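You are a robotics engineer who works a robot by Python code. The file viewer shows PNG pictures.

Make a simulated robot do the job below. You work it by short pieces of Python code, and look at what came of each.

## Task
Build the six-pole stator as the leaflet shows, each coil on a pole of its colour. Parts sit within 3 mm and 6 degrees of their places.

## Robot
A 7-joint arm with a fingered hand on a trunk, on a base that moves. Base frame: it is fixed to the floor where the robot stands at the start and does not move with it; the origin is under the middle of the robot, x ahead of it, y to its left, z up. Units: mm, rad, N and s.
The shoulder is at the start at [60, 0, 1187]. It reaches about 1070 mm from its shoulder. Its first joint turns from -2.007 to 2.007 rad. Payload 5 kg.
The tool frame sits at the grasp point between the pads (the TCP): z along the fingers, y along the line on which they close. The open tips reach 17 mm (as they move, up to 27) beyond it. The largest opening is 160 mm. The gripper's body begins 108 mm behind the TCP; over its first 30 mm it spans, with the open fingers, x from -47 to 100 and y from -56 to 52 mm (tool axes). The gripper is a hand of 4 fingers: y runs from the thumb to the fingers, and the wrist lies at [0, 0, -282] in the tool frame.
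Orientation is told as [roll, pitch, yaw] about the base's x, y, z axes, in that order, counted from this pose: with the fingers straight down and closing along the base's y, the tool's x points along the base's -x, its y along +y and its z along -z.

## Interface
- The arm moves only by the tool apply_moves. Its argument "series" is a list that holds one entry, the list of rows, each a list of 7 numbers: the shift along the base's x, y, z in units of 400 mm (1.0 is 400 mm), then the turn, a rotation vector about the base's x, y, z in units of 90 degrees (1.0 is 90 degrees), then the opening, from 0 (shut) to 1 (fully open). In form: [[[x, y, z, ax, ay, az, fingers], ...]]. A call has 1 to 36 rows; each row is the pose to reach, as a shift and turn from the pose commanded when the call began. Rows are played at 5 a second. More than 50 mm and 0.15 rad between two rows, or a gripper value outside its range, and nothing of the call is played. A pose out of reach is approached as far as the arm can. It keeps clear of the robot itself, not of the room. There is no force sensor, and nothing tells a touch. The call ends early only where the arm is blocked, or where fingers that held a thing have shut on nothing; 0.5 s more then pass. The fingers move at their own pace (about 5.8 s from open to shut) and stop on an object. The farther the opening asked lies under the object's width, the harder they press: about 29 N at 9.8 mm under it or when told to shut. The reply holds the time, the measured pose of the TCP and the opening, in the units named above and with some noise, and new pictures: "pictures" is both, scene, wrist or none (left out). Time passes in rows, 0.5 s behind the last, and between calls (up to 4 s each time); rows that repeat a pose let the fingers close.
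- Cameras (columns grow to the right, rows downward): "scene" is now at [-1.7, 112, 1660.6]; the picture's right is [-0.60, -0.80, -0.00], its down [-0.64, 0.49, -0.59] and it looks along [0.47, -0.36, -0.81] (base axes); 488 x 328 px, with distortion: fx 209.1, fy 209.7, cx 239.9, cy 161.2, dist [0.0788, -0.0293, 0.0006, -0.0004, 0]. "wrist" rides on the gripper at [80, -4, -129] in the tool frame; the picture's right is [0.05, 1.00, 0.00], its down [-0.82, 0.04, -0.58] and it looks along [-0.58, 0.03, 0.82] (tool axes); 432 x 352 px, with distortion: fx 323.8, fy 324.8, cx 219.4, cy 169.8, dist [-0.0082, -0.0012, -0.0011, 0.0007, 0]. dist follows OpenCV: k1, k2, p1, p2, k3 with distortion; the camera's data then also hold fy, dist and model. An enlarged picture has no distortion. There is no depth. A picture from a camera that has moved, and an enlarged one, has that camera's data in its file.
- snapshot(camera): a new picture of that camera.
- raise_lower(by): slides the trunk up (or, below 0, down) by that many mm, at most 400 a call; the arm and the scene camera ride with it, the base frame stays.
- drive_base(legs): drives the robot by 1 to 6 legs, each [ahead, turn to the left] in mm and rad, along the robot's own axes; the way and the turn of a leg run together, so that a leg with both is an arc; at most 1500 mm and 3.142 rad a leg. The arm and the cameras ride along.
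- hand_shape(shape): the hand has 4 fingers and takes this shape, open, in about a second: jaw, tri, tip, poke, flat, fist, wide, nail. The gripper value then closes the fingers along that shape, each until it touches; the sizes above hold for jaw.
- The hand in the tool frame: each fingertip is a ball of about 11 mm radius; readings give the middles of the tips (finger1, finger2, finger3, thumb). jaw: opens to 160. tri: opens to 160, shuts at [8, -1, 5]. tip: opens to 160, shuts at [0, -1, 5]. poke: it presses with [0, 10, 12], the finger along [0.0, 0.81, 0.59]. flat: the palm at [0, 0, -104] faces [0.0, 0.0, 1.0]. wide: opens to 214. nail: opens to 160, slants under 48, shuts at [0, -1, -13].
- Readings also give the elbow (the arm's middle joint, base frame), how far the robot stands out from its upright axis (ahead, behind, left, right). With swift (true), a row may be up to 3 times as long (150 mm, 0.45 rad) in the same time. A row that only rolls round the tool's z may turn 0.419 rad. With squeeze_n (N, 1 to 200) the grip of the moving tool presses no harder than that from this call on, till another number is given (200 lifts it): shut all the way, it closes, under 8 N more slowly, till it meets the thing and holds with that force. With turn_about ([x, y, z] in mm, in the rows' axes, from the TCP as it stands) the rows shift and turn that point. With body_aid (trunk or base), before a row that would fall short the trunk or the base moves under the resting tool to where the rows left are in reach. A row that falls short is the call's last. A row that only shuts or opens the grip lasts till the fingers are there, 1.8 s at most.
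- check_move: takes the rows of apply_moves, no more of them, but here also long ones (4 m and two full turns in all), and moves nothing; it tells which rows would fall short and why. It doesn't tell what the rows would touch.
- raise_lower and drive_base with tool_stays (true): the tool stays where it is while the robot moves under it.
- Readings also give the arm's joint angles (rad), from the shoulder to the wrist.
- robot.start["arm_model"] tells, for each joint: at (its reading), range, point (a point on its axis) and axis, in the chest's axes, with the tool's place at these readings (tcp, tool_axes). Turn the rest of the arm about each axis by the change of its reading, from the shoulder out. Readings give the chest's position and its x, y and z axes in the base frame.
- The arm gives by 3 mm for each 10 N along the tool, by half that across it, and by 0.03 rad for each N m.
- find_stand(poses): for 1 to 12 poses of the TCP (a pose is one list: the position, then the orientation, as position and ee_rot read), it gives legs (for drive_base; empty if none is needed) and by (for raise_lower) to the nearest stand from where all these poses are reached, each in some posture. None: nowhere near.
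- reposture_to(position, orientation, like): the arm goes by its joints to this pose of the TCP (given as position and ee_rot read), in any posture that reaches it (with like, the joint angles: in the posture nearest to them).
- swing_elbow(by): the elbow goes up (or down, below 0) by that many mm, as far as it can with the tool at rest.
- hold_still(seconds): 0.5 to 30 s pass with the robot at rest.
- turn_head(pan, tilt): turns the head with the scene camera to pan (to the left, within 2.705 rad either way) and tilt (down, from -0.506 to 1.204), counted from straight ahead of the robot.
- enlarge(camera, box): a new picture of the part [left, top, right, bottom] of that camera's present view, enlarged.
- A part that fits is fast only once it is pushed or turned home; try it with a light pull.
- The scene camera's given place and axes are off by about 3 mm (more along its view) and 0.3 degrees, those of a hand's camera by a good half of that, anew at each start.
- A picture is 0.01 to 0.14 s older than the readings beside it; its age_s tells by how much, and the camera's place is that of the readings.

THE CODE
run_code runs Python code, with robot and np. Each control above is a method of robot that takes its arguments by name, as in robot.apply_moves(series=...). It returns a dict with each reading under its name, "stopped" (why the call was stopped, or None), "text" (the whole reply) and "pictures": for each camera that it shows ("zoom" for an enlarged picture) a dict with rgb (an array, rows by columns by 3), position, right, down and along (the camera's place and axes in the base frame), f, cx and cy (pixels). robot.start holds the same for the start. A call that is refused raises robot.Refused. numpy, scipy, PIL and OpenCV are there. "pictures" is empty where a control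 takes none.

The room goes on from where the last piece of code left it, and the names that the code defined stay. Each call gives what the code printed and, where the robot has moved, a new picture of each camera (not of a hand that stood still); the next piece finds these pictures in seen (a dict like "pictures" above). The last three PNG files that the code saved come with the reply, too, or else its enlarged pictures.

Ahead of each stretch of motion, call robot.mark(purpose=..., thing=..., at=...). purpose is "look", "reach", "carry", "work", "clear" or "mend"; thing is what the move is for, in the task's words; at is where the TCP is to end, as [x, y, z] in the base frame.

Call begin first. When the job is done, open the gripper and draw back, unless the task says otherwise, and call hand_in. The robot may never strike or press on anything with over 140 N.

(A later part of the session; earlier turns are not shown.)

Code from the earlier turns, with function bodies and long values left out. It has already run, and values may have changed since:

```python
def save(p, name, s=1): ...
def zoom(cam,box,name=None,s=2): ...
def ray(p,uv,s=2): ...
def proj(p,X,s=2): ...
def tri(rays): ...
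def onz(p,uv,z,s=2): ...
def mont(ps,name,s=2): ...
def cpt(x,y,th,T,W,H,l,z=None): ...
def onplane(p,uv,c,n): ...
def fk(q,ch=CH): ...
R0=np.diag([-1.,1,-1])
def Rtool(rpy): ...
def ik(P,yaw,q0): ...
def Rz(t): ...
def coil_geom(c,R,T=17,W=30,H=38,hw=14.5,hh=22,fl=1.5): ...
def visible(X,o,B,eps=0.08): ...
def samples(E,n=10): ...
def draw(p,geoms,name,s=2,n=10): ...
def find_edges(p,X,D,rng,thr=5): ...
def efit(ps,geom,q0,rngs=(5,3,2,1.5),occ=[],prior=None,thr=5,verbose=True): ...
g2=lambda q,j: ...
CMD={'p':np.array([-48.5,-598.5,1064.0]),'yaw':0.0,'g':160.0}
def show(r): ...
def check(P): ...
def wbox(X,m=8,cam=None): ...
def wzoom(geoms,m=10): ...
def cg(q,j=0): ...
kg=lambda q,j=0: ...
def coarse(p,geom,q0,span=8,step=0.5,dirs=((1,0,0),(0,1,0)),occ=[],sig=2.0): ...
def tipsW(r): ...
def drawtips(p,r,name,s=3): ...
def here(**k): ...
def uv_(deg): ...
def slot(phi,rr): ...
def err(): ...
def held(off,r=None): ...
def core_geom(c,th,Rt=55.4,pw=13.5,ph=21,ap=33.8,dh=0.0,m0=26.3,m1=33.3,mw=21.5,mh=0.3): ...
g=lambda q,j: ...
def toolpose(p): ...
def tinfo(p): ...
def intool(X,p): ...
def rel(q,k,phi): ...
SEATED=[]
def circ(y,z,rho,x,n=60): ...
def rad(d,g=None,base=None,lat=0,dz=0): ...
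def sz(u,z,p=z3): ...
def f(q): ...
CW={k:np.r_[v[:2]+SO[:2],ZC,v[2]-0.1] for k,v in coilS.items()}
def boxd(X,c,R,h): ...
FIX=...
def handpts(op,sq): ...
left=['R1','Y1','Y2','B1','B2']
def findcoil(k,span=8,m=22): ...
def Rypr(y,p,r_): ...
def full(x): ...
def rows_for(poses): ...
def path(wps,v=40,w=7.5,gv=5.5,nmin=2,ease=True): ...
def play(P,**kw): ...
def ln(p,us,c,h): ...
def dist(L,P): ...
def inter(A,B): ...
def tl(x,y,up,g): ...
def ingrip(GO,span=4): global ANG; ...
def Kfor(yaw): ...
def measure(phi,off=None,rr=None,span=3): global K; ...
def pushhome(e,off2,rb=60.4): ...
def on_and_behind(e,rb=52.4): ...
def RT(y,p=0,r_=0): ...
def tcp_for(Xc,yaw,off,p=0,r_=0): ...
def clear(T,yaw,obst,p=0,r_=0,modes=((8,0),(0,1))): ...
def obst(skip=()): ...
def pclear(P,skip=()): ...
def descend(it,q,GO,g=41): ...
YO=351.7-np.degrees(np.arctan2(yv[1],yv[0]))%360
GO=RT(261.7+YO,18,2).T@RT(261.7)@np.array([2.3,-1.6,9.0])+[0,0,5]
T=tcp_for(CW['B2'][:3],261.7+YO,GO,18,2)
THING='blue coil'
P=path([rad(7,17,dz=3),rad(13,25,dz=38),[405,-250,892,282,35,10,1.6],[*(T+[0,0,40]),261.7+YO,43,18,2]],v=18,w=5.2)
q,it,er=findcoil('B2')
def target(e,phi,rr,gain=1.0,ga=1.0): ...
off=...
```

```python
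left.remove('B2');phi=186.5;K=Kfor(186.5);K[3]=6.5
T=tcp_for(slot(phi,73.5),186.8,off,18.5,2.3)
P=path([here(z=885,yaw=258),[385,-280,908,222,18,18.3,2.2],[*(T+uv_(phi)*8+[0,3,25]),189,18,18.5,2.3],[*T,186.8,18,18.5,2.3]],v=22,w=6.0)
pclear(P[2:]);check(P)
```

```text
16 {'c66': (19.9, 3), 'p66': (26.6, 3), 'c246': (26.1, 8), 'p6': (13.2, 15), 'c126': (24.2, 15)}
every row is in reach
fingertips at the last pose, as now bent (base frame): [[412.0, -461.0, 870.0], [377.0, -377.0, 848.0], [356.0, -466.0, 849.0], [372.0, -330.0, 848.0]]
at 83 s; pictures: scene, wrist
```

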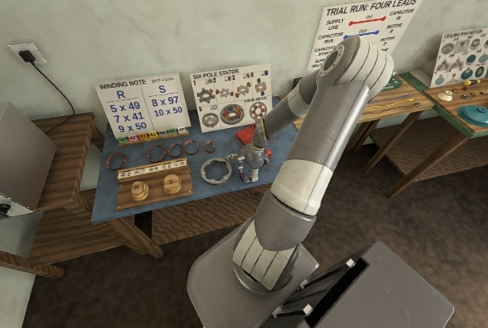

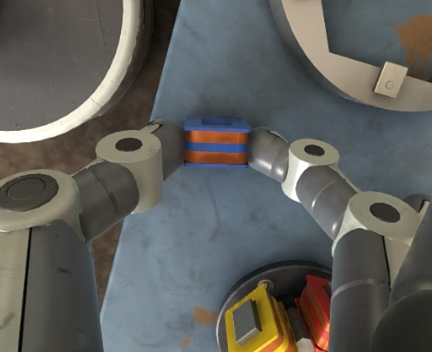

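```python
robot.mark(purpose='carry',thing=THING,at=list(tcp_for(slot(phi,50),186.8,off,18.5,2.3)))
r=play(P)
e,off=measure(phi,off)
```

```text
t 87.3 pos [373.0, -356.4, 853.2] cmd [ 372.73 -354.9   852.69] rot [   2.29   18.74 -172.92] yaw 186.8 gap 25.8 stopped None
  tips [[30.1, 95.4, 4.9], [0.7, 23.1, 5.7], [-31.2, 99.7, 3.1], [-0.4, -24.7, 3.5]] q [1.403, 0.667, 0.431, 2.201, 0.124, 0.185, 0.166]
  n [214] med px 0.24
  n [122] med px 0.18
  tcp [ 373.38 -356.08  852.47] err [ 0.65 -1.18 -0.21] rot err [ 2.35 18.86  0.23]
  coil [ 376.33 -354.95  840.38  186.47    0.39   -0.7 ] in tool [-1.01 -1.27 12.39] 
  core [ 449.34 -347.37  850.29    6.51] 
  REL r,lat,z,yaw,pitch,roll [73.4  -0.74  0.57 -0.04  0.39 -0.7 ]
at 87 s; pictures: scene, wrist, a.png, b.png
```

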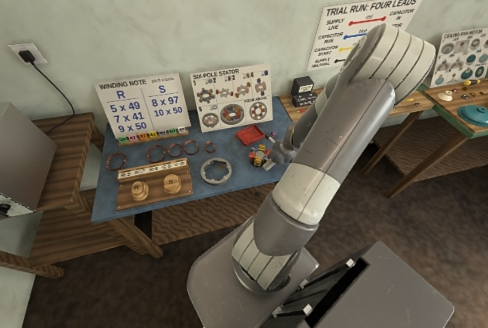

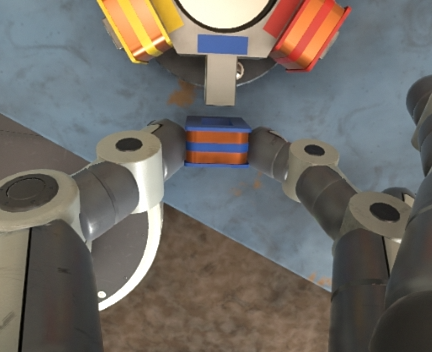

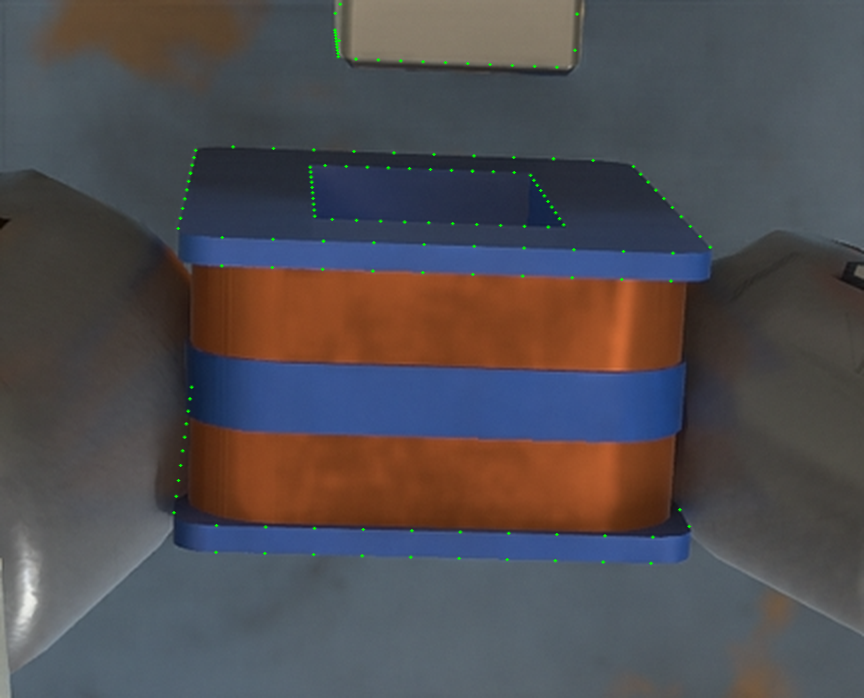

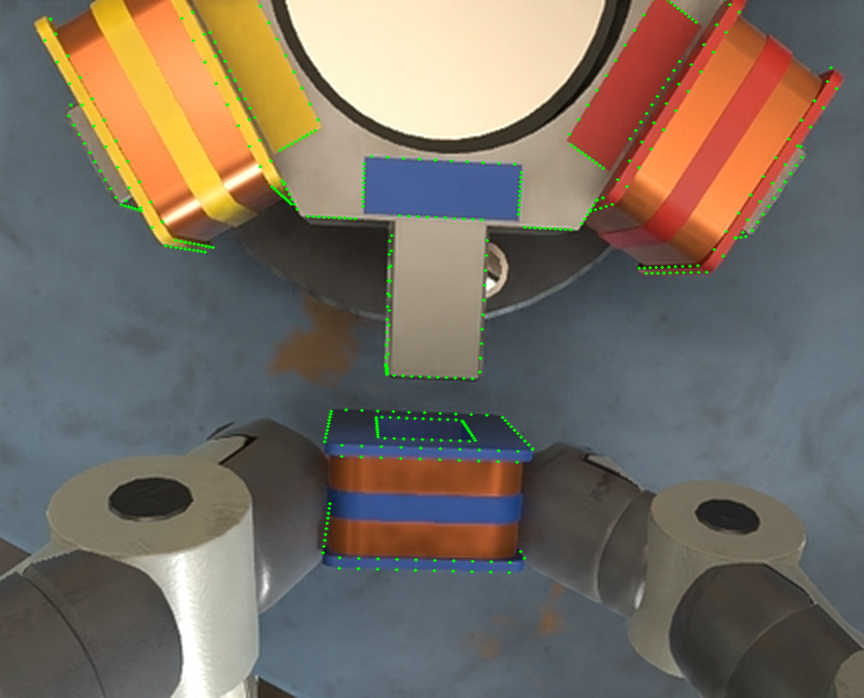

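```python
def fitseat(f,k):
    f=k[3]+60*round((f-k[3])/60);q0=np.r_[k[:3]+uv_(f)*42.8-[0,0,11],f]
    a=wzoom([cg(q0)],8);oc=kg(k)[1]
    q=efit([a],cg,coarse(a,cg,q0,span=1.5,step=.25,occ=oc),rngs=(5,3,2,2),thr=3,occ=oc,verbose=False);return rel(q,k,f)
print(fitseat(126,K),fitseat(246,K))
Sc=zoom('scene',[248,141,282,165],'a.png')
```

```text
[42.85 -0.17 -0.1   0.15] [43.04 -0.24 -0.46  0.06]
at 87 s; pictures: a.png
```

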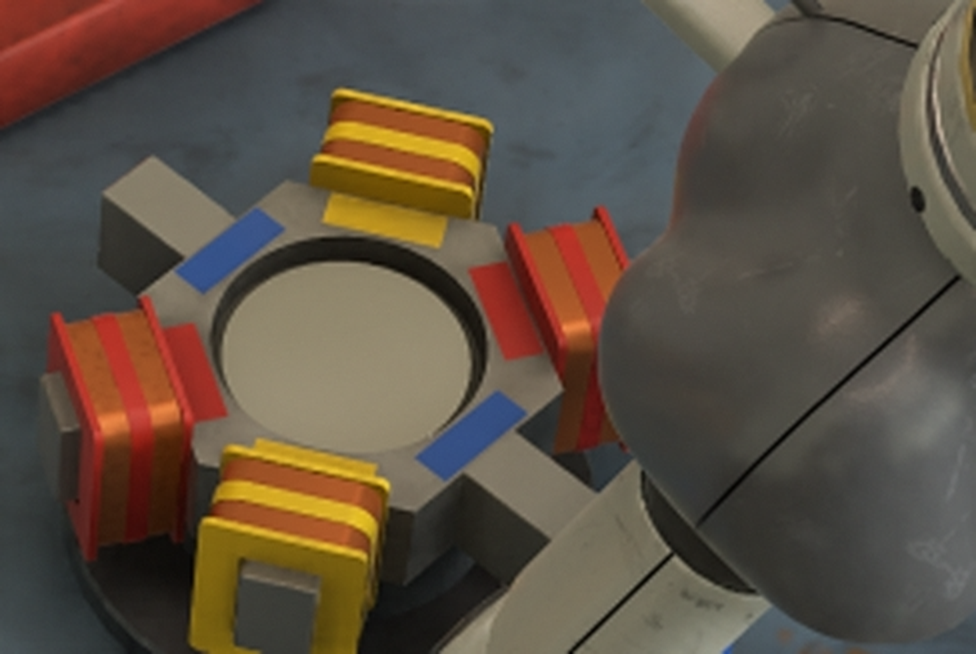

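```python
e[2]-=0.3
r=play([target(e,phi,69.5,gain=0.85,ga=0.5),target(e,phi,66.2,gain=0.85,ga=0.5)])
e,off=measure(phi,off);print(fitseat(126,K),fitseat(246,K))
```

```text
t 87.9 pos [380.2, -352.9, 853.4] cmd [ 379.99 -354.63  852.47] rot [   2.69   18.33 -173.03] yaw 186.94 gap 25.8 stopped None
  tips [[30.1, 95.4, 4.9], [0.7, 23.1, 5.7], [-31.2, 99.7, 3.1], [-0.4, -24.7, 3.5]] q [1.365, 0.665, 0.414, 2.196, 0.131, 0.178, 0.185]
  n [239] med px 0.23
  n [102] med px 0.14
  tcp [ 380.27 -353.33  852.11] err [ 0.28  1.3  -0.36] rot err [ 2.7  18.56  0.05]
  coil [ 383.16 -352.28  839.96  186.34    0.09   -0.34] in tool [-1.02 -1.28 12.43] 
  core [ 449.52 -346.57  850.64    6.38] 
  REL r,lat,z,yaw,pitch,roll [66.59 -1.7  -0.2  -0.04  0.09 -0.34]
[42.89 -0.23 -0.16  0.18] [43.   -0.26 -0.46  0.1 ]
at 88 s; pictures: scene, wrist, a.png, b.png
```

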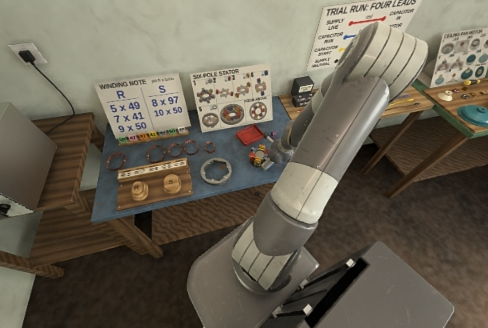

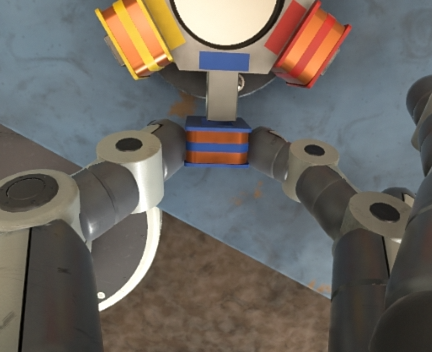

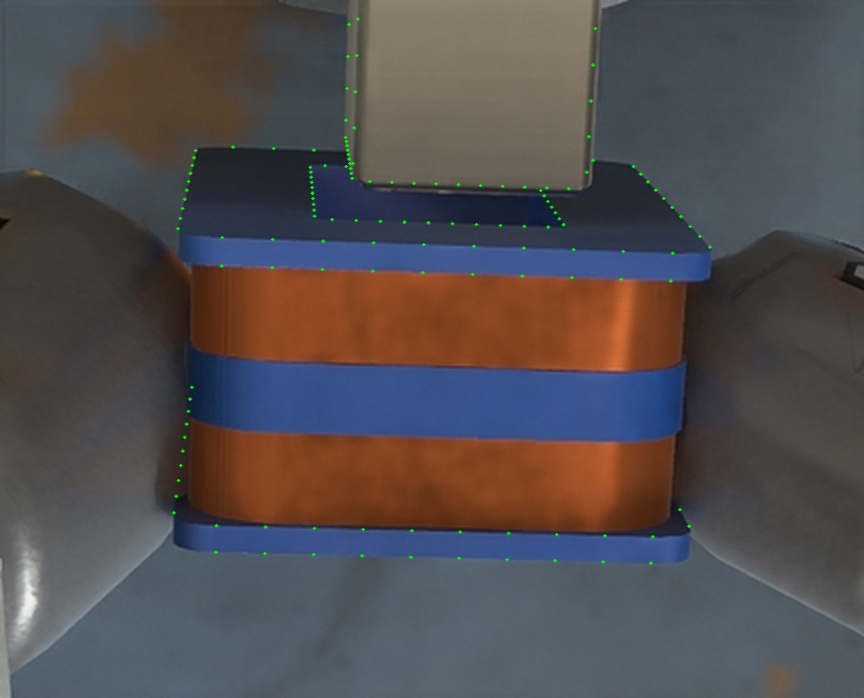

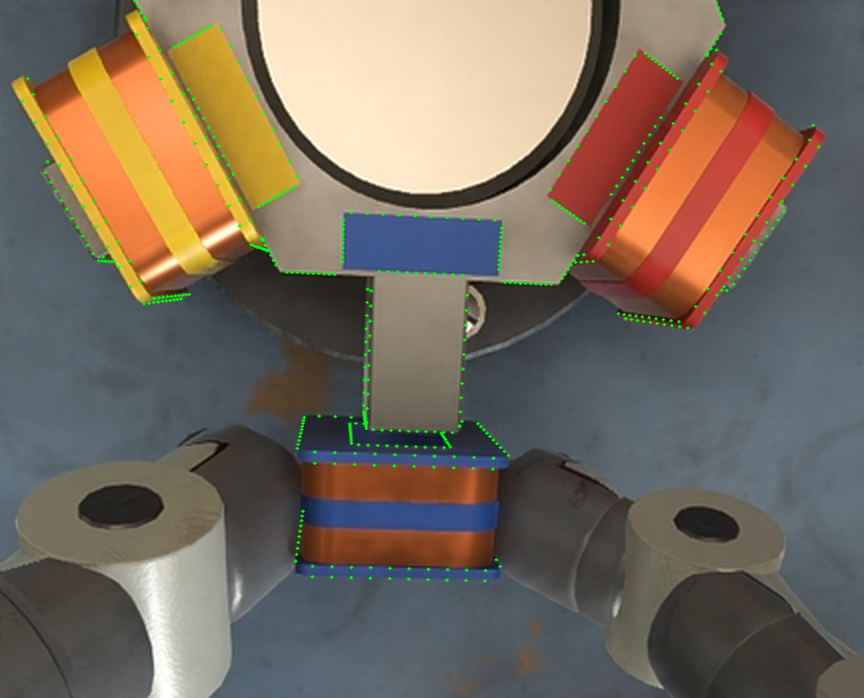

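```python
e[2]-=0.15
r=play([target(e,phi,66.0,gain=0.5,ga=0),target(e,phi,65.4,gain=0.85,ga=0)])
e,off=measure(phi,off)
```

```text
t 88.5 pos [382.0, -355.8, 854.1] cmd [ 381.33 -355.93  852.77] rot [   2.69   18.33 -172.92] yaw 186.94 gap 25.8 stopped None
  tips [[30.1, 95.4, 4.9], [0.7, 23.1, 5.7], [-31.2, 99.7, 3.1], [-0.4, -24.7, 3.5]] q [1.361, 0.665, 0.412, 2.192, 0.129, 0.183, 0.185]
  n [246] med px 0.18
  n [98] med px 0.14
  tcp [ 381.09 -354.02  852.37] err [-0.24  1.91 -0.4 ] rot err [ 2.75 18.48  0.12]
  coil [ 383.96 -352.99  840.17  186.42    0.     -0.24] in tool [-1.05 -1.27 12.46] 
  core [ 448.96 -345.93  850.16    6.46] 
  REL r,lat,z,yaw,pitch,roll [65.38 -0.3   0.49 -0.03  0.   -0.24]
at 89 s; pictures: scene, wrist, a.png, b.png
```

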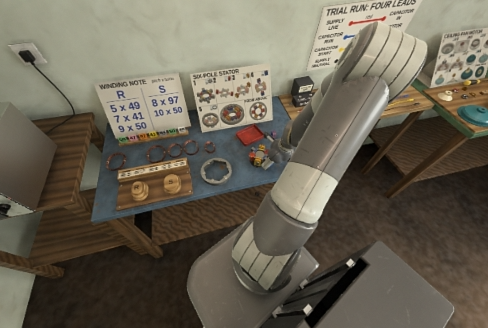

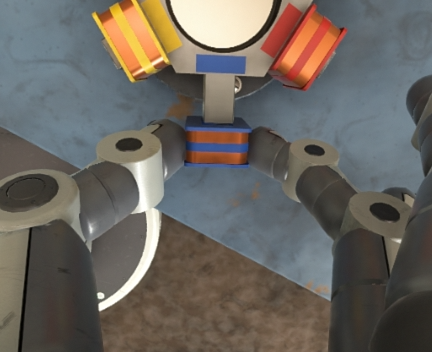

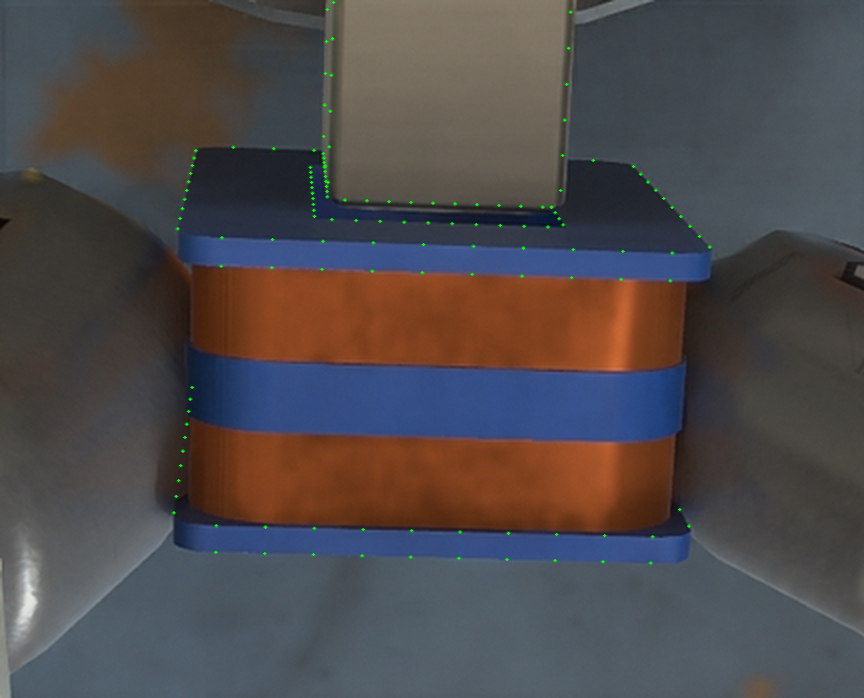

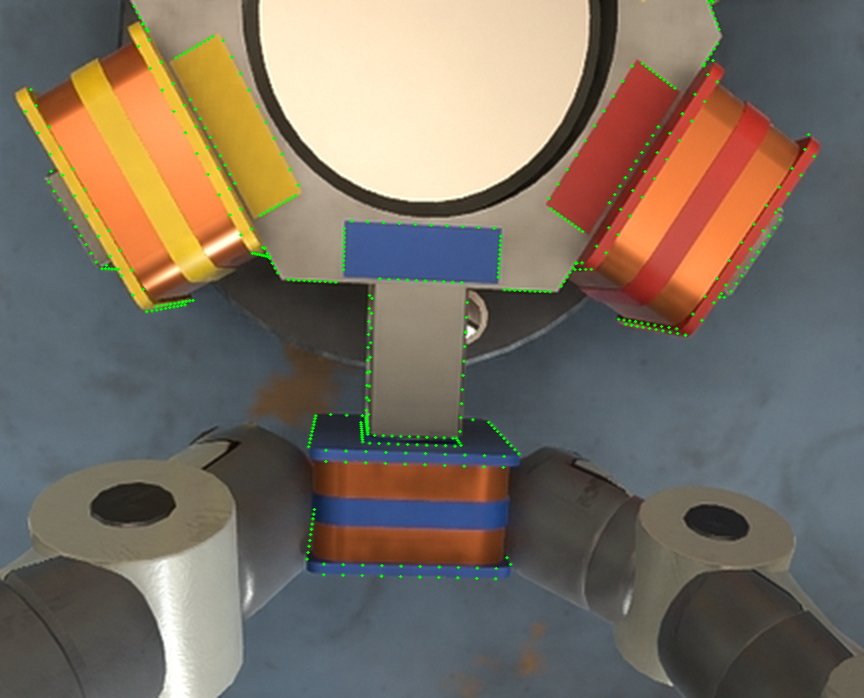

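```python
e[2]-=0.25
r=play([target(e,phi,x,gain=0.9,ga=0) for x in (64.8,63.8,62,60)])
e,off=measure(phi,off)
```

```text
t 89.7 pos [387.4, -356.5, 852.7] cmd [ 386.71 -355.59  852.55] rot [   2.69   18.33 -172.92] yaw 186.94 gap 25.7 stopped None
  tips [[30.1, 95.4, 4.9], [0.7, 23.1, 5.7], [-31.2, 99.7, 3.1], [-0.4, -24.7, 3.5]] q [1.344, 0.67, 0.405, 2.18, 0.133, 0.185, 0.194]
  n [241] med px 0.11
  n [101] med px 0.17
  tcp [ 387.62 -354.43  851.48] err [ 0.91  1.16 -1.08] rot err [ 2.71 18.45  0.11]
  coil [ 390.48 -353.35  839.33  186.4    -0.03   -0.46] in tool [-1.03 -1.32 12.41] 
  core [ 449.69 -346.19  850.03    6.51] 
  REL r,lat,z,yaw,pitch,roll [59.64  0.4  -0.22 -0.11 -0.03 -0.46]
at 90 s; pictures: scene, wrist, a.png, b.png
```

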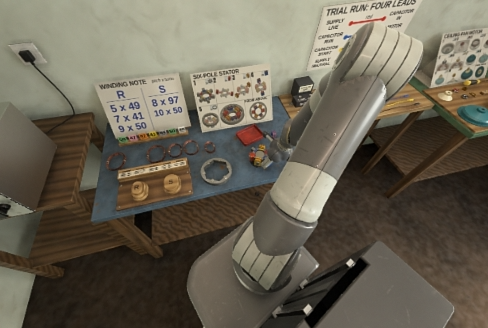

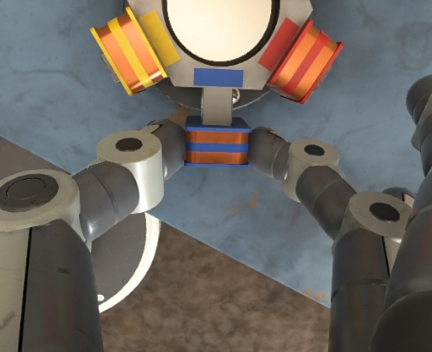

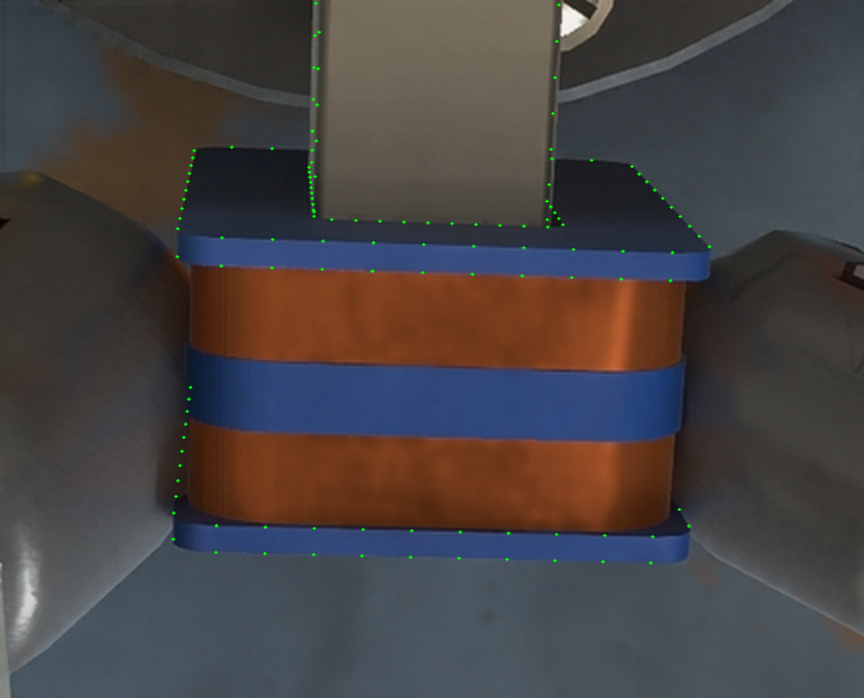

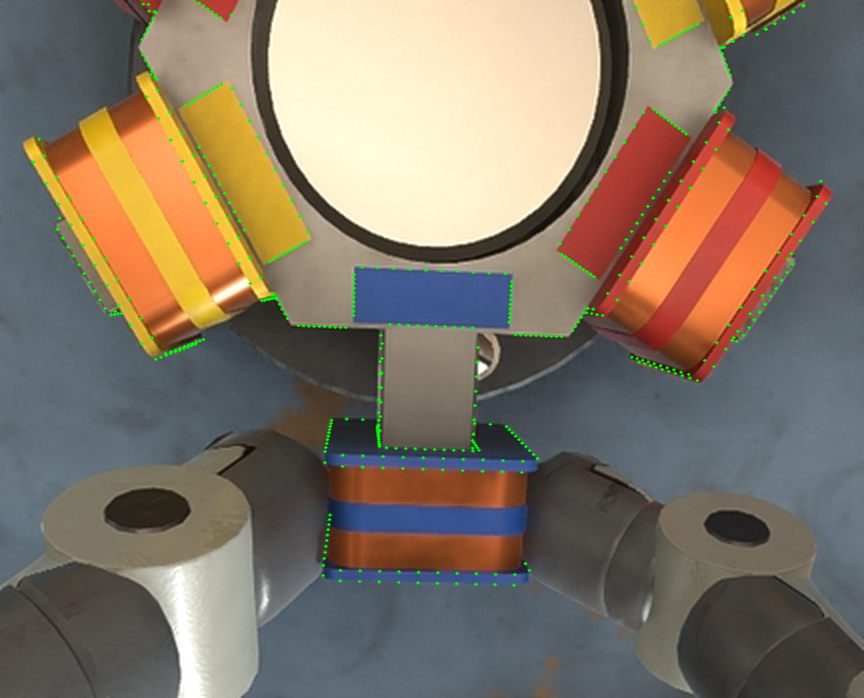

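```python
def ball(o):
    v=-RT(CMD['yaw'],CMD['pitch'],CMD['roll'])@(np.array(o)-[0,-1.5,5]);return v@uv_(phi),v@uv_(phi+90),v[2]
def on_and_behind(e,rb=52.4):
    b=ball(off);r0=rb-b[0];T=target(e,phi,r0,gain=0.6,ga=0)
    robot.mark(purpose='carry',thing=THING,at=T[:3])
    play(path([T],v=3.5,ease=False))
    dz=-(b[2]-2);D=r0+24-rb
    robot.mark(purpose='work',thing=THING,at=rad(60.5-rb,dz=dz)[:3])
    play([rad(0,36),rad(7,36),rad(D-7,33,dz=dz*.5),rad(D-1.5,27,dz=dz),rad(D,21,dz=dz),rad(D,15,dz=dz)]);return r0
def pushhome(e,off2,rb=60.4):
    b=ball(off2);d=rb-(e[0]+b[0])
    return play([rad(d*x,lat=-b[1]*0.7) for x in (0.3,0.6,0.85,1)])
print(ball(off))
r0=on_and_behind(e,rb=51)
e,off2=measure(phi,rr=r0);print(ball(off2))
if abs(e[0]-r0)<2.5 and np.abs(e[3:]).max()<3 and abs(ball(off2)[1])<2.5:
    r=pushhome(e,off2);e,off2=measure(phi,rr=43)
```

```text
(np.float64(1.354077812842983), np.float64(-0.5164850034527586), np.float64(7.346141756178902))
t 90.5 pos [395.6, -353.9, 853.3] cmd [ 396.61 -354.23  852.69] rot [   2.69   18.33 -172.92] yaw 186.94 gap 25.7 stopped None
  tips [[30.1, 95.4, 4.9], [0.7, 23.1, 5.7], [-31.2, 99.7, 3.1], [-0.4, -24.7, 3.5]] q [1.314, 0.674, 0.394, 2.168, 0.138, 0.187, 0.206]
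t 93.7 pos [372.6, -357.1, 848.2] cmd [ 374.11 -356.79  847.34] rot [   2.69   18.33 -172.92] yaw 186.94 gap 14.6 stopped None
  tips [[30.2, 121.1, -10.6], [0.5, 17.0, 6.2], [-30.3, 121.2, -11.6], [0.0, -19.8, 4.5]] q [1.384, 0.677, 0.415, 2.197, 0.129, 0.168, 0.171]
  n [166] med px 0.11
  n [109] med px 0.27
  tcp [ 373.36 -356.52  848.  ] err [-0.75  0.27  0.66] rot err [ 2.81 18.45  0.21]
  coil [ 399.33 -354.26  840.22  186.48   -0.15   -1.54] in tool [22.25  0.22 15.65] 
  core [ 448.97 -346.97  851.46    6.57] 
  REL r,lat,z,yaw,pitch,roll [50.15  1.56 -0.76 -0.1  -0.15 -1.54]
(np.float64(24.457546661929662), np.float64(-2.0266883399150886), np.float64(3.0356265632839103))
t 94.7 pos [386.8, -357.7, 846.5] cmd [ 388.38 -356.59  847.34] rot [   2.64   18.45 -172.86] yaw 186.94 gap 14.6 stopped None
  tips [[30.4, 123.8, -15.1], [0.5, 17.8, 5.9], [-30.2, 119.7, -11.2], [0.0, -19.8, 4.5]] q [1.339, 0.684, 0.4, 2.173, 0.136, 0.176, 0.19]
  n [219] med px 0.12
  n [79] med px 0.13
  tcp [ 387.54 -357.5   845.62] err [-0.85 -0.9  -1.72] rot err [ 2.66 18.38  0.19]
  coil [ 406.93 -354.4   838.64  186.46    0.01   -2.23] in tool [16.43 -1.26 12.76] 
  core [ 449.38 -347.89  849.7     6.63] 
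  REL r,lat,z,yaw,pitch,roll [42.92  1.57 -0.58 -0.17  0.01 -2.23]
at 95 s; pictures: scene, wrist, a.png, b.png
```

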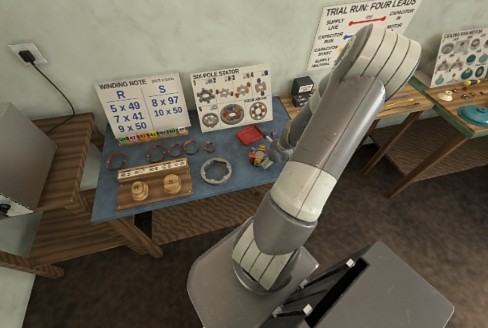

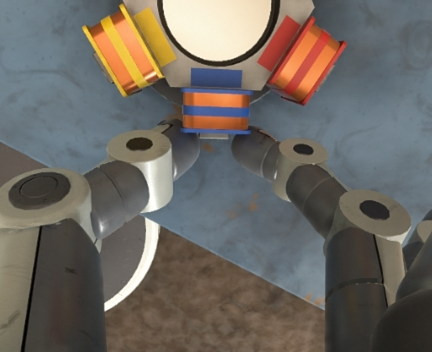

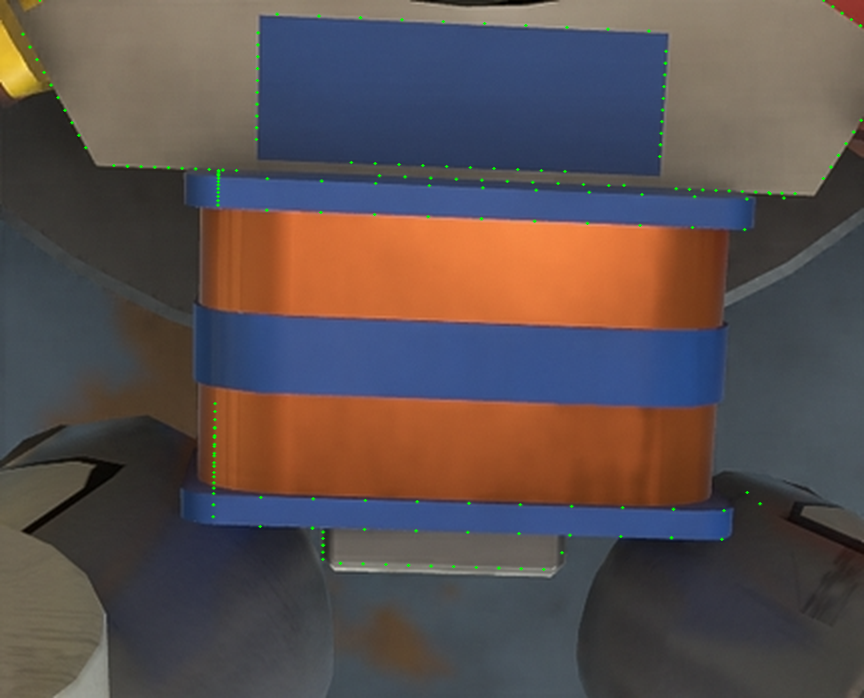

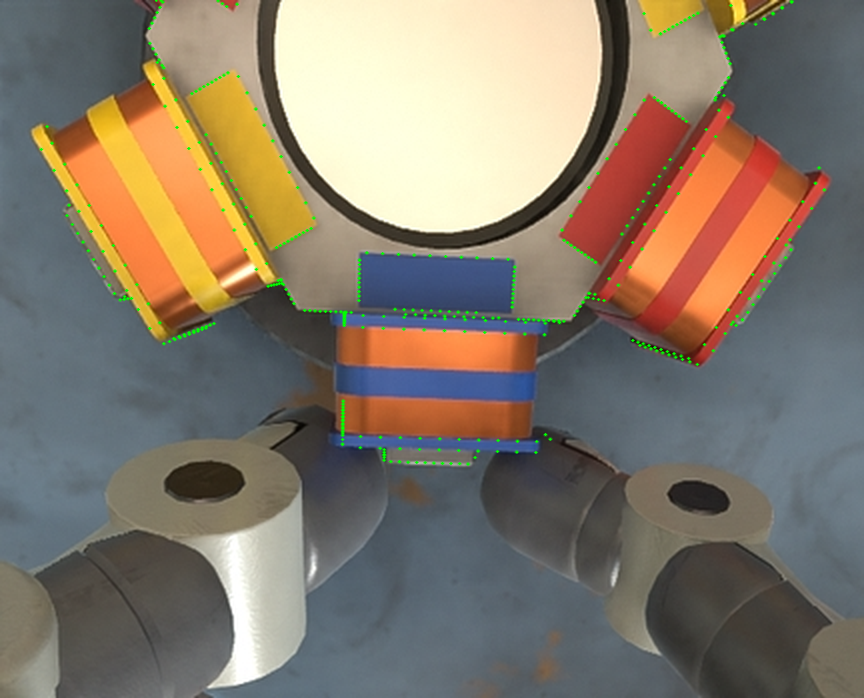

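```python
SEATED.append(186.5)
St=zoom('scene',[228,118,282,154],'a.png')
def tray_geom(q,j=0):
    c=np.array([q[0],q[1],q[2]]);R=Rz(np.radians(q[3]));a,b=q[4],q[5];g=lambda *v:c+R@np.array(v,float)
    return [(g(s*a,-b+12,0),g(s*a,b-12,0)) for s in(-1,1)]+[(g(-a+12,s*b,0),g(a-12,s*b,0)) for s in(-1,1)],[]
qt=efit([St],lambda q,j:tray_geom([q[0],q[1],825,*q[3:]]),coarse(St,tray_geom,[604,-418,825,-2,50,68],span=12,step=1),rngs=(8,5,3));print(qt)
draw(St,[tray_geom(qt)],'a.png')
FIX['tray']=(np.array([qt[0]+5,qt[1]+2.5,812]),Rz(np.radians(qt[3])),np.array([qt[4]+2,qt[5]+2,13.5]))
CW['B1']=np.array([525.2,-512.3,818.8,63.55]);YO=0
GO=np.array([-2.3,-1.6,13.5])
T=tcp_for(CW['B1'][:3],243.55,GO);print(T,clear(T,243.55,obst(['B1'])))
P=path([rad(7,17,dz=3),rad(13,24,dz=45),[450,-440,915,215,34,9,1.3],[*(T+[0,0,42]),243.55,43,0,0]],v=24,w=5.5)
pclear(P[2:]);check(P)
```

```text
n [36] med px 0.13
[    600.84    -409.27 -121358.83      -5.01      48.33      69.4 ]
[ 527.66 -510.95  832.3 ] {'leaflet': 12.2, 'table': 15.6}
13 {'c186': (21.3, 0), 'p6': (28.1, 0), 'B1': (20.4, 12)}
every row is in reach
fingertips at the last pose, as now bent (base frame): [[652.0, -539.0, 890.0], [544.0, -519.0, 869.0], [622.0, -591.0, 886.0], [510.0, -502.0, 871.0]]
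at 95 s; pictures: scene, wrist, a.png
```

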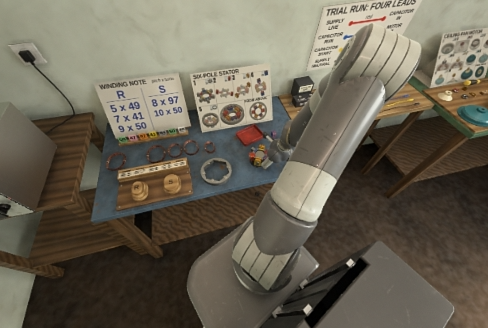

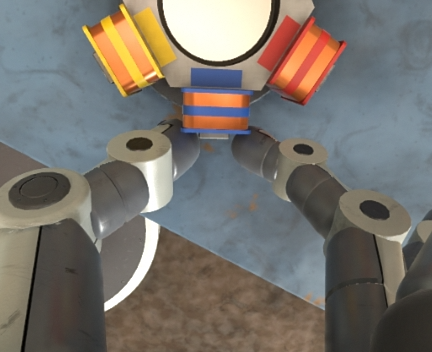

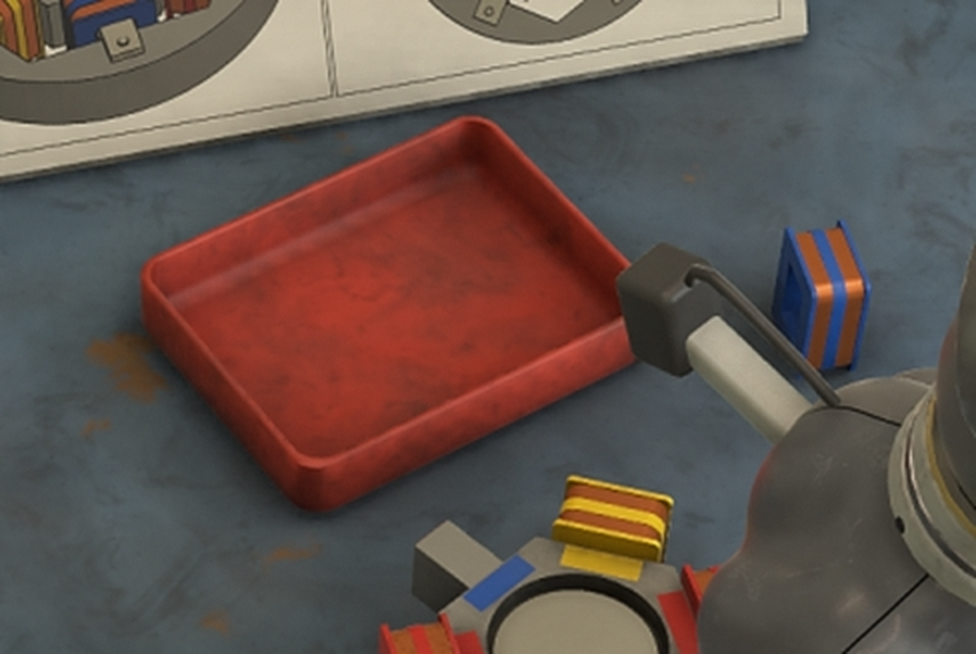

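```python
THING='second blue coil'
robot.mark(purpose='reach',thing=THING,at=list(T))
r=play(P)
q,it,er=findcoil('B1')
```

```text
t 98.1 pos [528.3, -510.7, 873.3] cmd [ 527.66 -510.95  874.3 ] rot [  -0.06    0.06 -116.31] yaw 243.55 gap 39.8 stopped None
  tips [[30.5, 124.6, -15.0], [-0.7, 30.7, 7.3], [-30.1, 119.2, -10.2], [-0.5, -32.6, 5.2]] q [0.991, 1.045, 0.297, 1.169, -0.623, 1.138, -0.508]
  n [116] med px 0.14
  tcp [ 527.64 -510.54  874.83] err [-0.01  0.41  0.53] rot err [-0.05  0.12  0.13]
   B1 [ 523.72 -512.1   819.73   63.6 ] prior [ 525.2  -512.3   818.8    63.55] in tool [-3.26 -2.78 55.1 ]
at 98 s; pictures: scene, wrist, a.png
```

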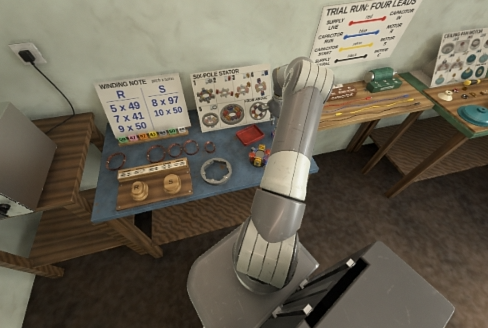

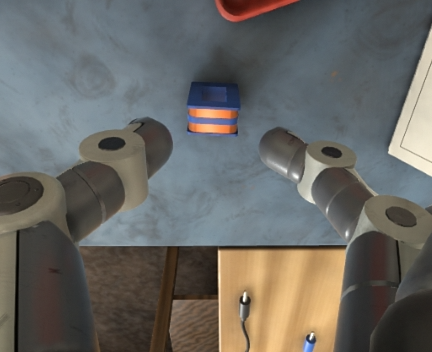

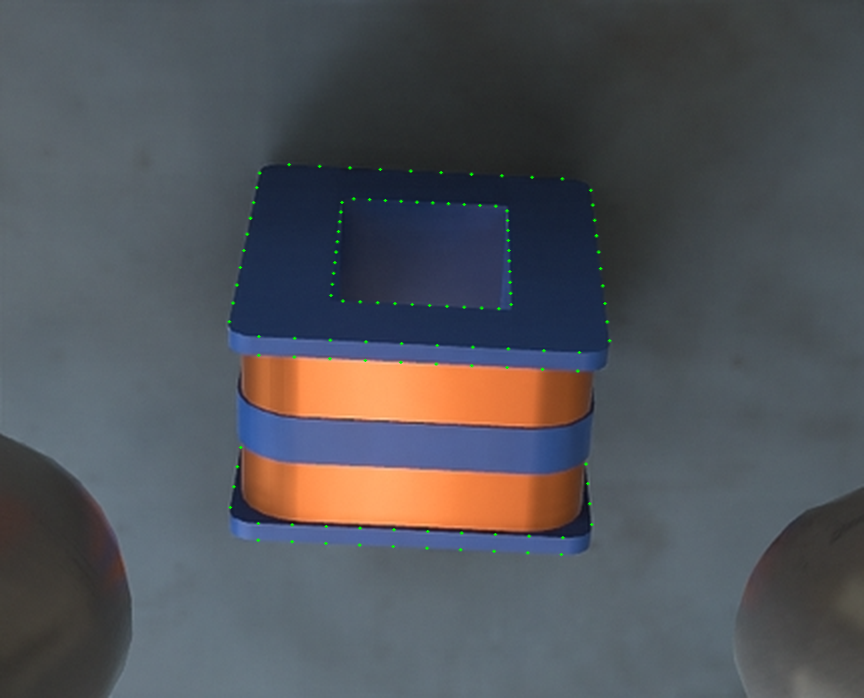

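```python
r=descend(it,q,GO,g=43);off=ingrip(GO)
if np.abs(off-GO).max()<1.8:
    r=play([here(g=18)],squeeze_n=12);off=ingrip(GO)
    left.remove('B1');phi=6.6;K=np.array([449.3,-346.8,850.6,6.6])
    T=tcp_for(slot(phi,73),186.6,off)
    P=path([here(z=872,y=CMD['p'][1]+8,yaw=239),[535,-420,885,210,18,*(-ANG[1:]/2)],[*(T+uv_(phi)*7+[0,-4,14]),189,18,*-ANG[1:]],[*T,186.6-ANG[0],18,*-ANG[1:]]],v=22,w=6.5)
    pclear(P[2:]);check(P)
```

```text
t 99.5 pos [526.4, -510.7, 832.0] cmd [ 526.17 -511.28  832.7 ] rot [   0.      0.   -116.43] yaw 243.6 gap 39.8 stopped None
  tips [[30.5, 124.6, -15.0], [-0.7, 30.7, 7.3], [-30.1, 119.2, -10.2], [-0.5, -32.6, 5.2]] q [0.988, 1.11, 0.284, 1.161, -0.611, 1.068, -0.482]
  n [114] med px 0.16
  tcp [ 525.59 -510.79  831.65] err [-0.58  0.5  -1.05] rot err [ 0.01  0.04 -0.06]
  coil [ 523.47 -511.83  818.7   243.54    0.17    0.05] in tool [-1.89 -1.44 12.95] ang [-0.05  0.17  0.05]
t 100.8 pos [526.2, -510.7, 832.0] cmd [ 526.17 -511.28  832.7 ] rot [   0.11    0.   -116.54] yaw 243.6 gap 25.6 stopped None
  tips [[29.8, 110.4, -4.2], [0.9, 24.3, 5.7], [-30.4, 110.8, -4.2], [-0.2, -25.3, 3.7]] q [0.988, 1.11, 0.284, 1.161, -0.611, 1.066, -0.482]
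  n [116] med px 0.15
  tcp [ 525.39 -510.88  831.65] err [-0.79  0.41 -1.06] rot err [ 0.02  0.04 -0.09]
  coil [ 523.87 -511.92  819.18  243.45    0.44   -1.26] in tool [-1.62 -0.9  12.46] ang [-0.14  0.44 -1.26]
11 {'c306': (21.3, 5), 'p126': (29.8, 10), 'p6': (12.5, 10), 'tray': (12.9, 10), 'c66': (21.9, 10), 'p66': (28.0, 10)}
every row is in reach
fingertips at the last pose, as now bent (base frame): [[567.0, -445.0, 859.0], [526.0, -362.0, 847.0], [507.0, -452.0, 860.0], [521.0, -314.0, 848.0]]
at 101 s; pictures: scene, wrist, a.png
```

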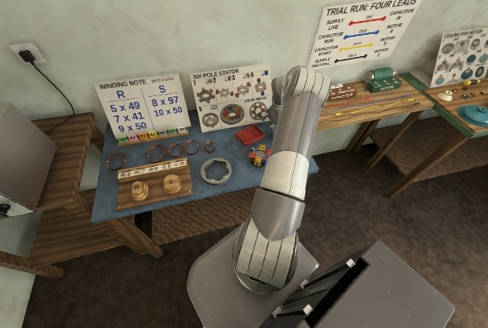

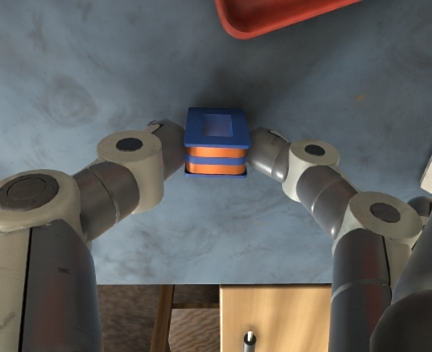

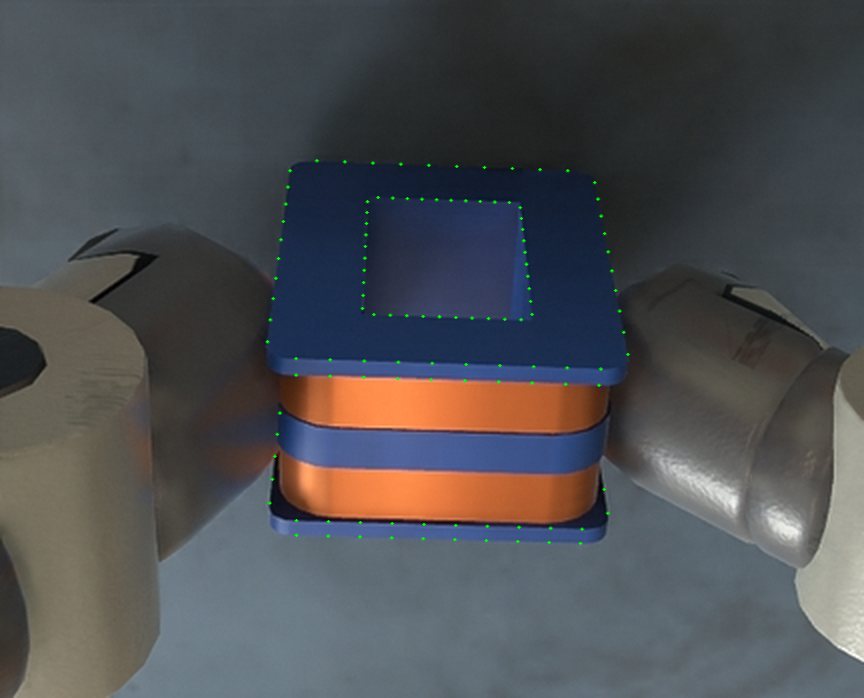

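```python
robot.mark(purpose='carry',thing=THING,at=list(tcp_for(slot(phi,50.5),186.6,off)))
r=play(P)
e,off=measure(phi,off)
```

```text
t 103.9 pos [523.5, -339.0, 853.2] cmd [ 523.53 -339.11  852.56] rot [   1.32   -0.4  -172.98] yaw 186.74 gap 25.5 stopped None
  tips [[30.3, 94.9, 4.5], [0.9, 24.3, 5.7], [-29.9, 94.0, 3.5], [-0.2, -25.3, 3.7]] q [0.703, 0.808, 0.11, 1.698, -0.36, 0.74, 0.764]
  n [395] med px 0.19
  n [111] med px 0.18
  tcp [ 525.16 -338.25  852.63] err [1.63 0.86 0.06] rot err [ 1.14 -0.38  0.16]
  coil [ 523.41 -337.83  840.22  186.84   -0.04   -0.33] in tool [-1.6  -0.88 12.4 ] 
  core [ 450.07 -345.52  850.8     6.44] 
  REL r,lat,z,yaw,pitch,roll [73.75 -0.58 -0.11  0.4  -0.04 -0.33]
at 104 s; pictures: scene, wrist, a.png, b.png
```

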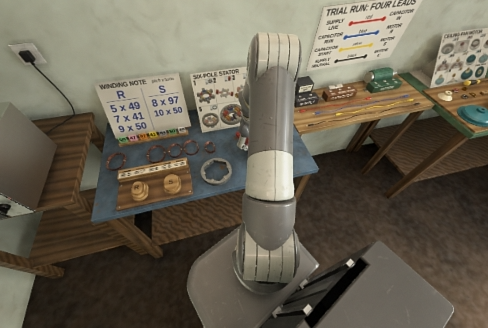

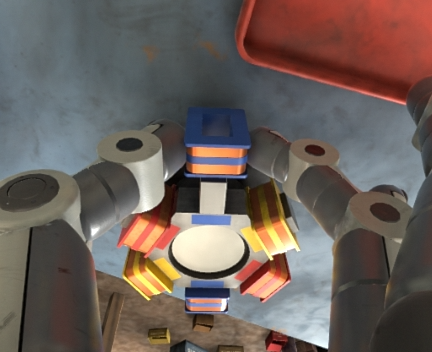

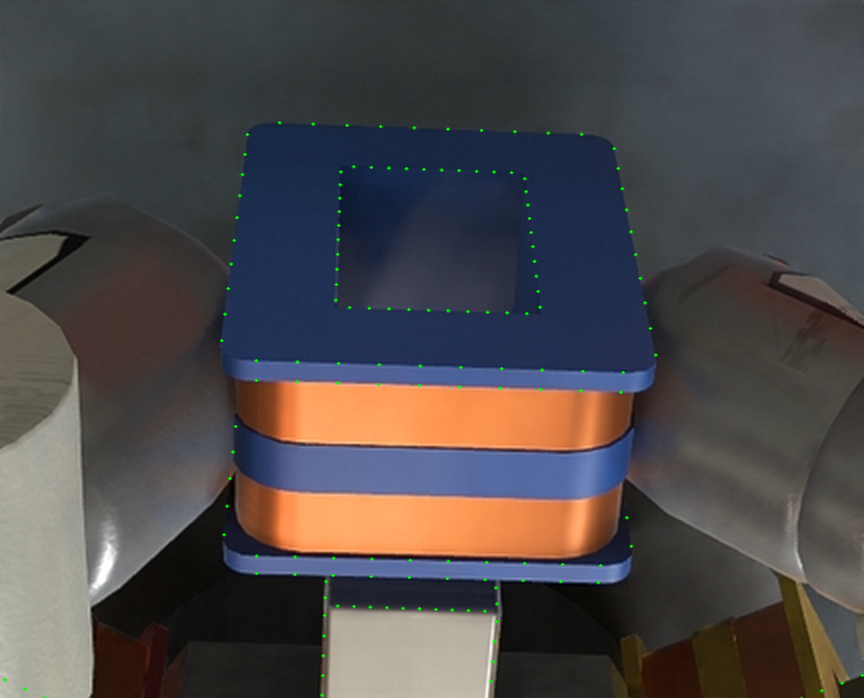

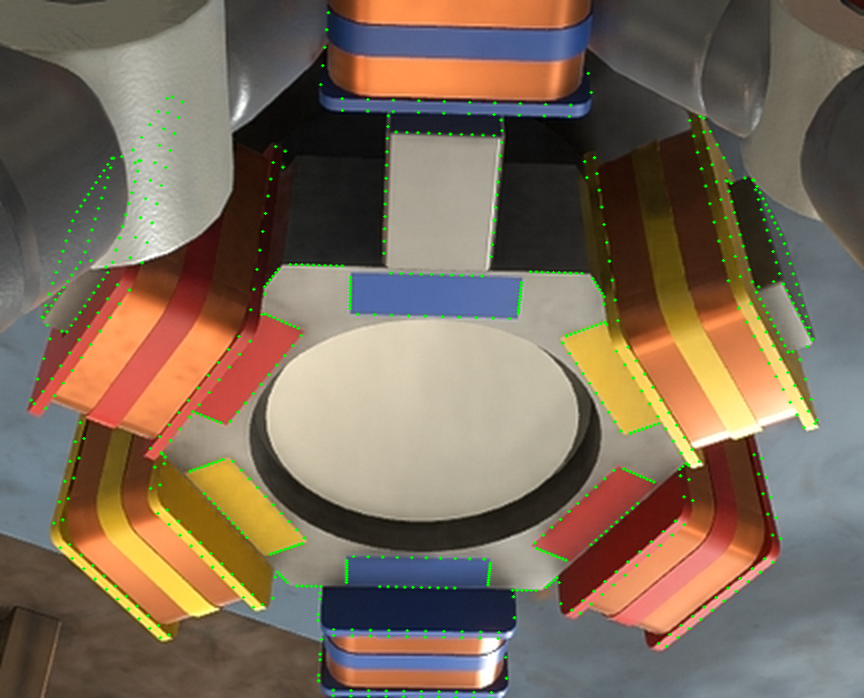

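```python
phi=K[3]
r=play([target(e,phi,69.5,gain=0.8,ga=0.6),target(e,phi,66,gain=0.8,ga=0.6)])
e,off=measure(phi,off)
```

```text
t 104.7 pos [516.2, -340.2, 852.6] cmd [ 515.77 -339.49  852.65] rot [   1.32   -0.34 -173.43] yaw 186.5 gap 25.5 stopped None
  tips [[30.3, 94.9, 4.5], [0.9, 24.3, 5.7], [-29.9, 94.0, 3.5], [-0.2, -25.3, 3.7]] q [0.71, 0.798, 0.106, 1.721, -0.353, 0.723, 0.77]
  n [331] med px 0.12
  n [117] med px 0.14
  tcp [ 515.25 -338.39  852.47] err [-0.52  1.1  -0.18] rot err [ 1.21 -0.33 -0.1 ]
  coil [ 513.53 -337.96  840.05  186.3     0.02   -0.28] in tool [-1.59 -0.88 12.41] 
  core [ 448.32 -345.14  851.25    6.42] 
  REL r,lat,z,yaw,pitch,roll [65.6  -0.15 -0.73 -0.12  0.02 -0.28]
at 105 s; pictures: scene, wrist, a.png, b.png
```

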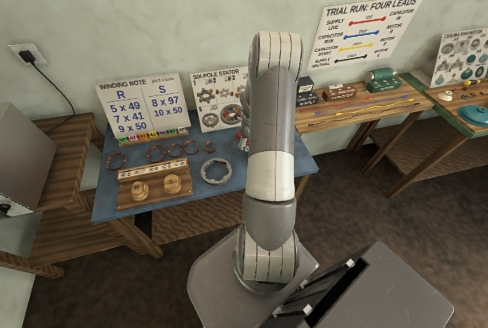

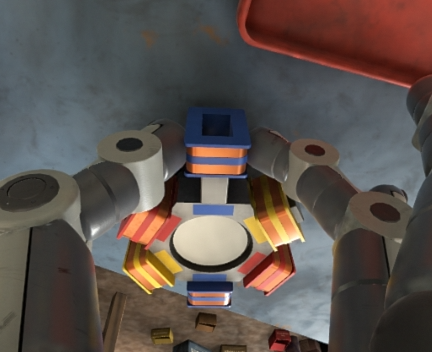

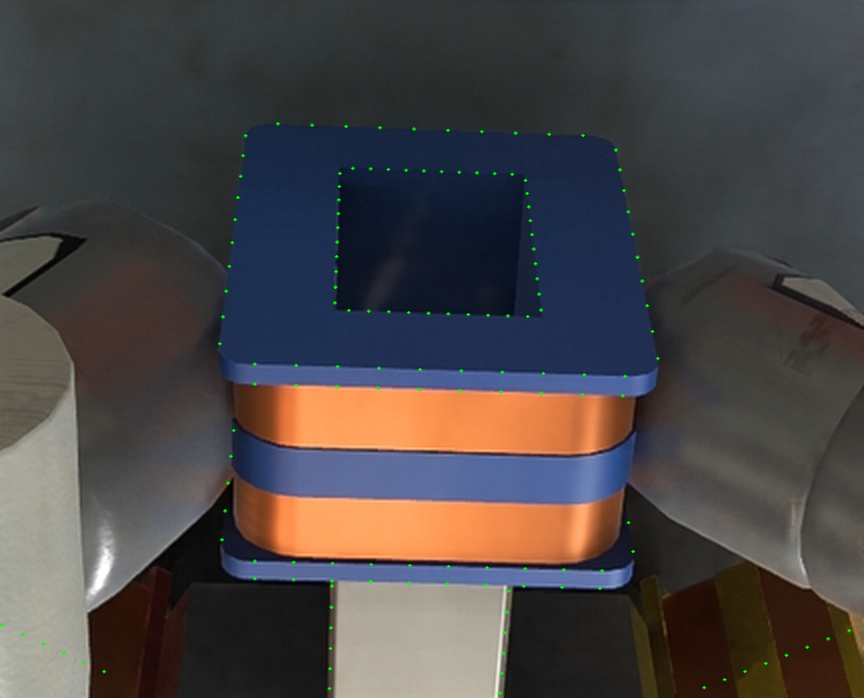

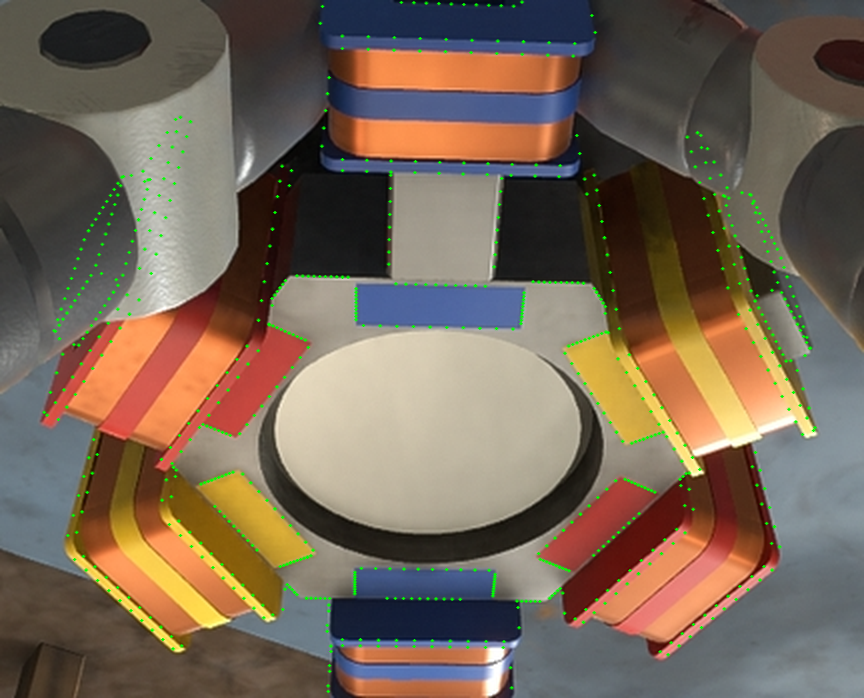

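```python
r=play([target(e,phi,x,gain=0.8,ga=0) for x in (65.0,63.8,62,59.5)])
e,off=measure(phi,off)
```

```text
t 105.7 pos [511.2, -340.5, 853.7] cmd [ 509.69 -340.05  853.23] rot [   1.15   -0.4  -173.72] yaw 186.5 gap 25.5 stopped None
  tips [[30.3, 94.9, 4.5], [0.9, 24.3, 5.7], [-29.9, 94.0, 3.5], [-0.2, -25.3, 3.7]] q [0.717, 0.789, 0.105, 1.737, -0.351, 0.716, 0.764]
  n [323] med px 0.11
  n [117] med px 0.12
  tcp [ 510.46 -338.67  853.38] err [0.78 1.38 0.14] rot err [ 1.24 -0.34 -0.02]
  coil [ 508.78 -338.25  841.    186.42    0.03   -0.25] in tool [-1.56 -0.87 12.37] 
  core [ 449.35 -344.74  851.16    6.53] 
  REL r,lat,z,yaw,pitch,roll [59.78 -0.31  0.31 -0.11  0.03 -0.25]
at 106 s; pictures: scene, wrist, a.png, b.png
```

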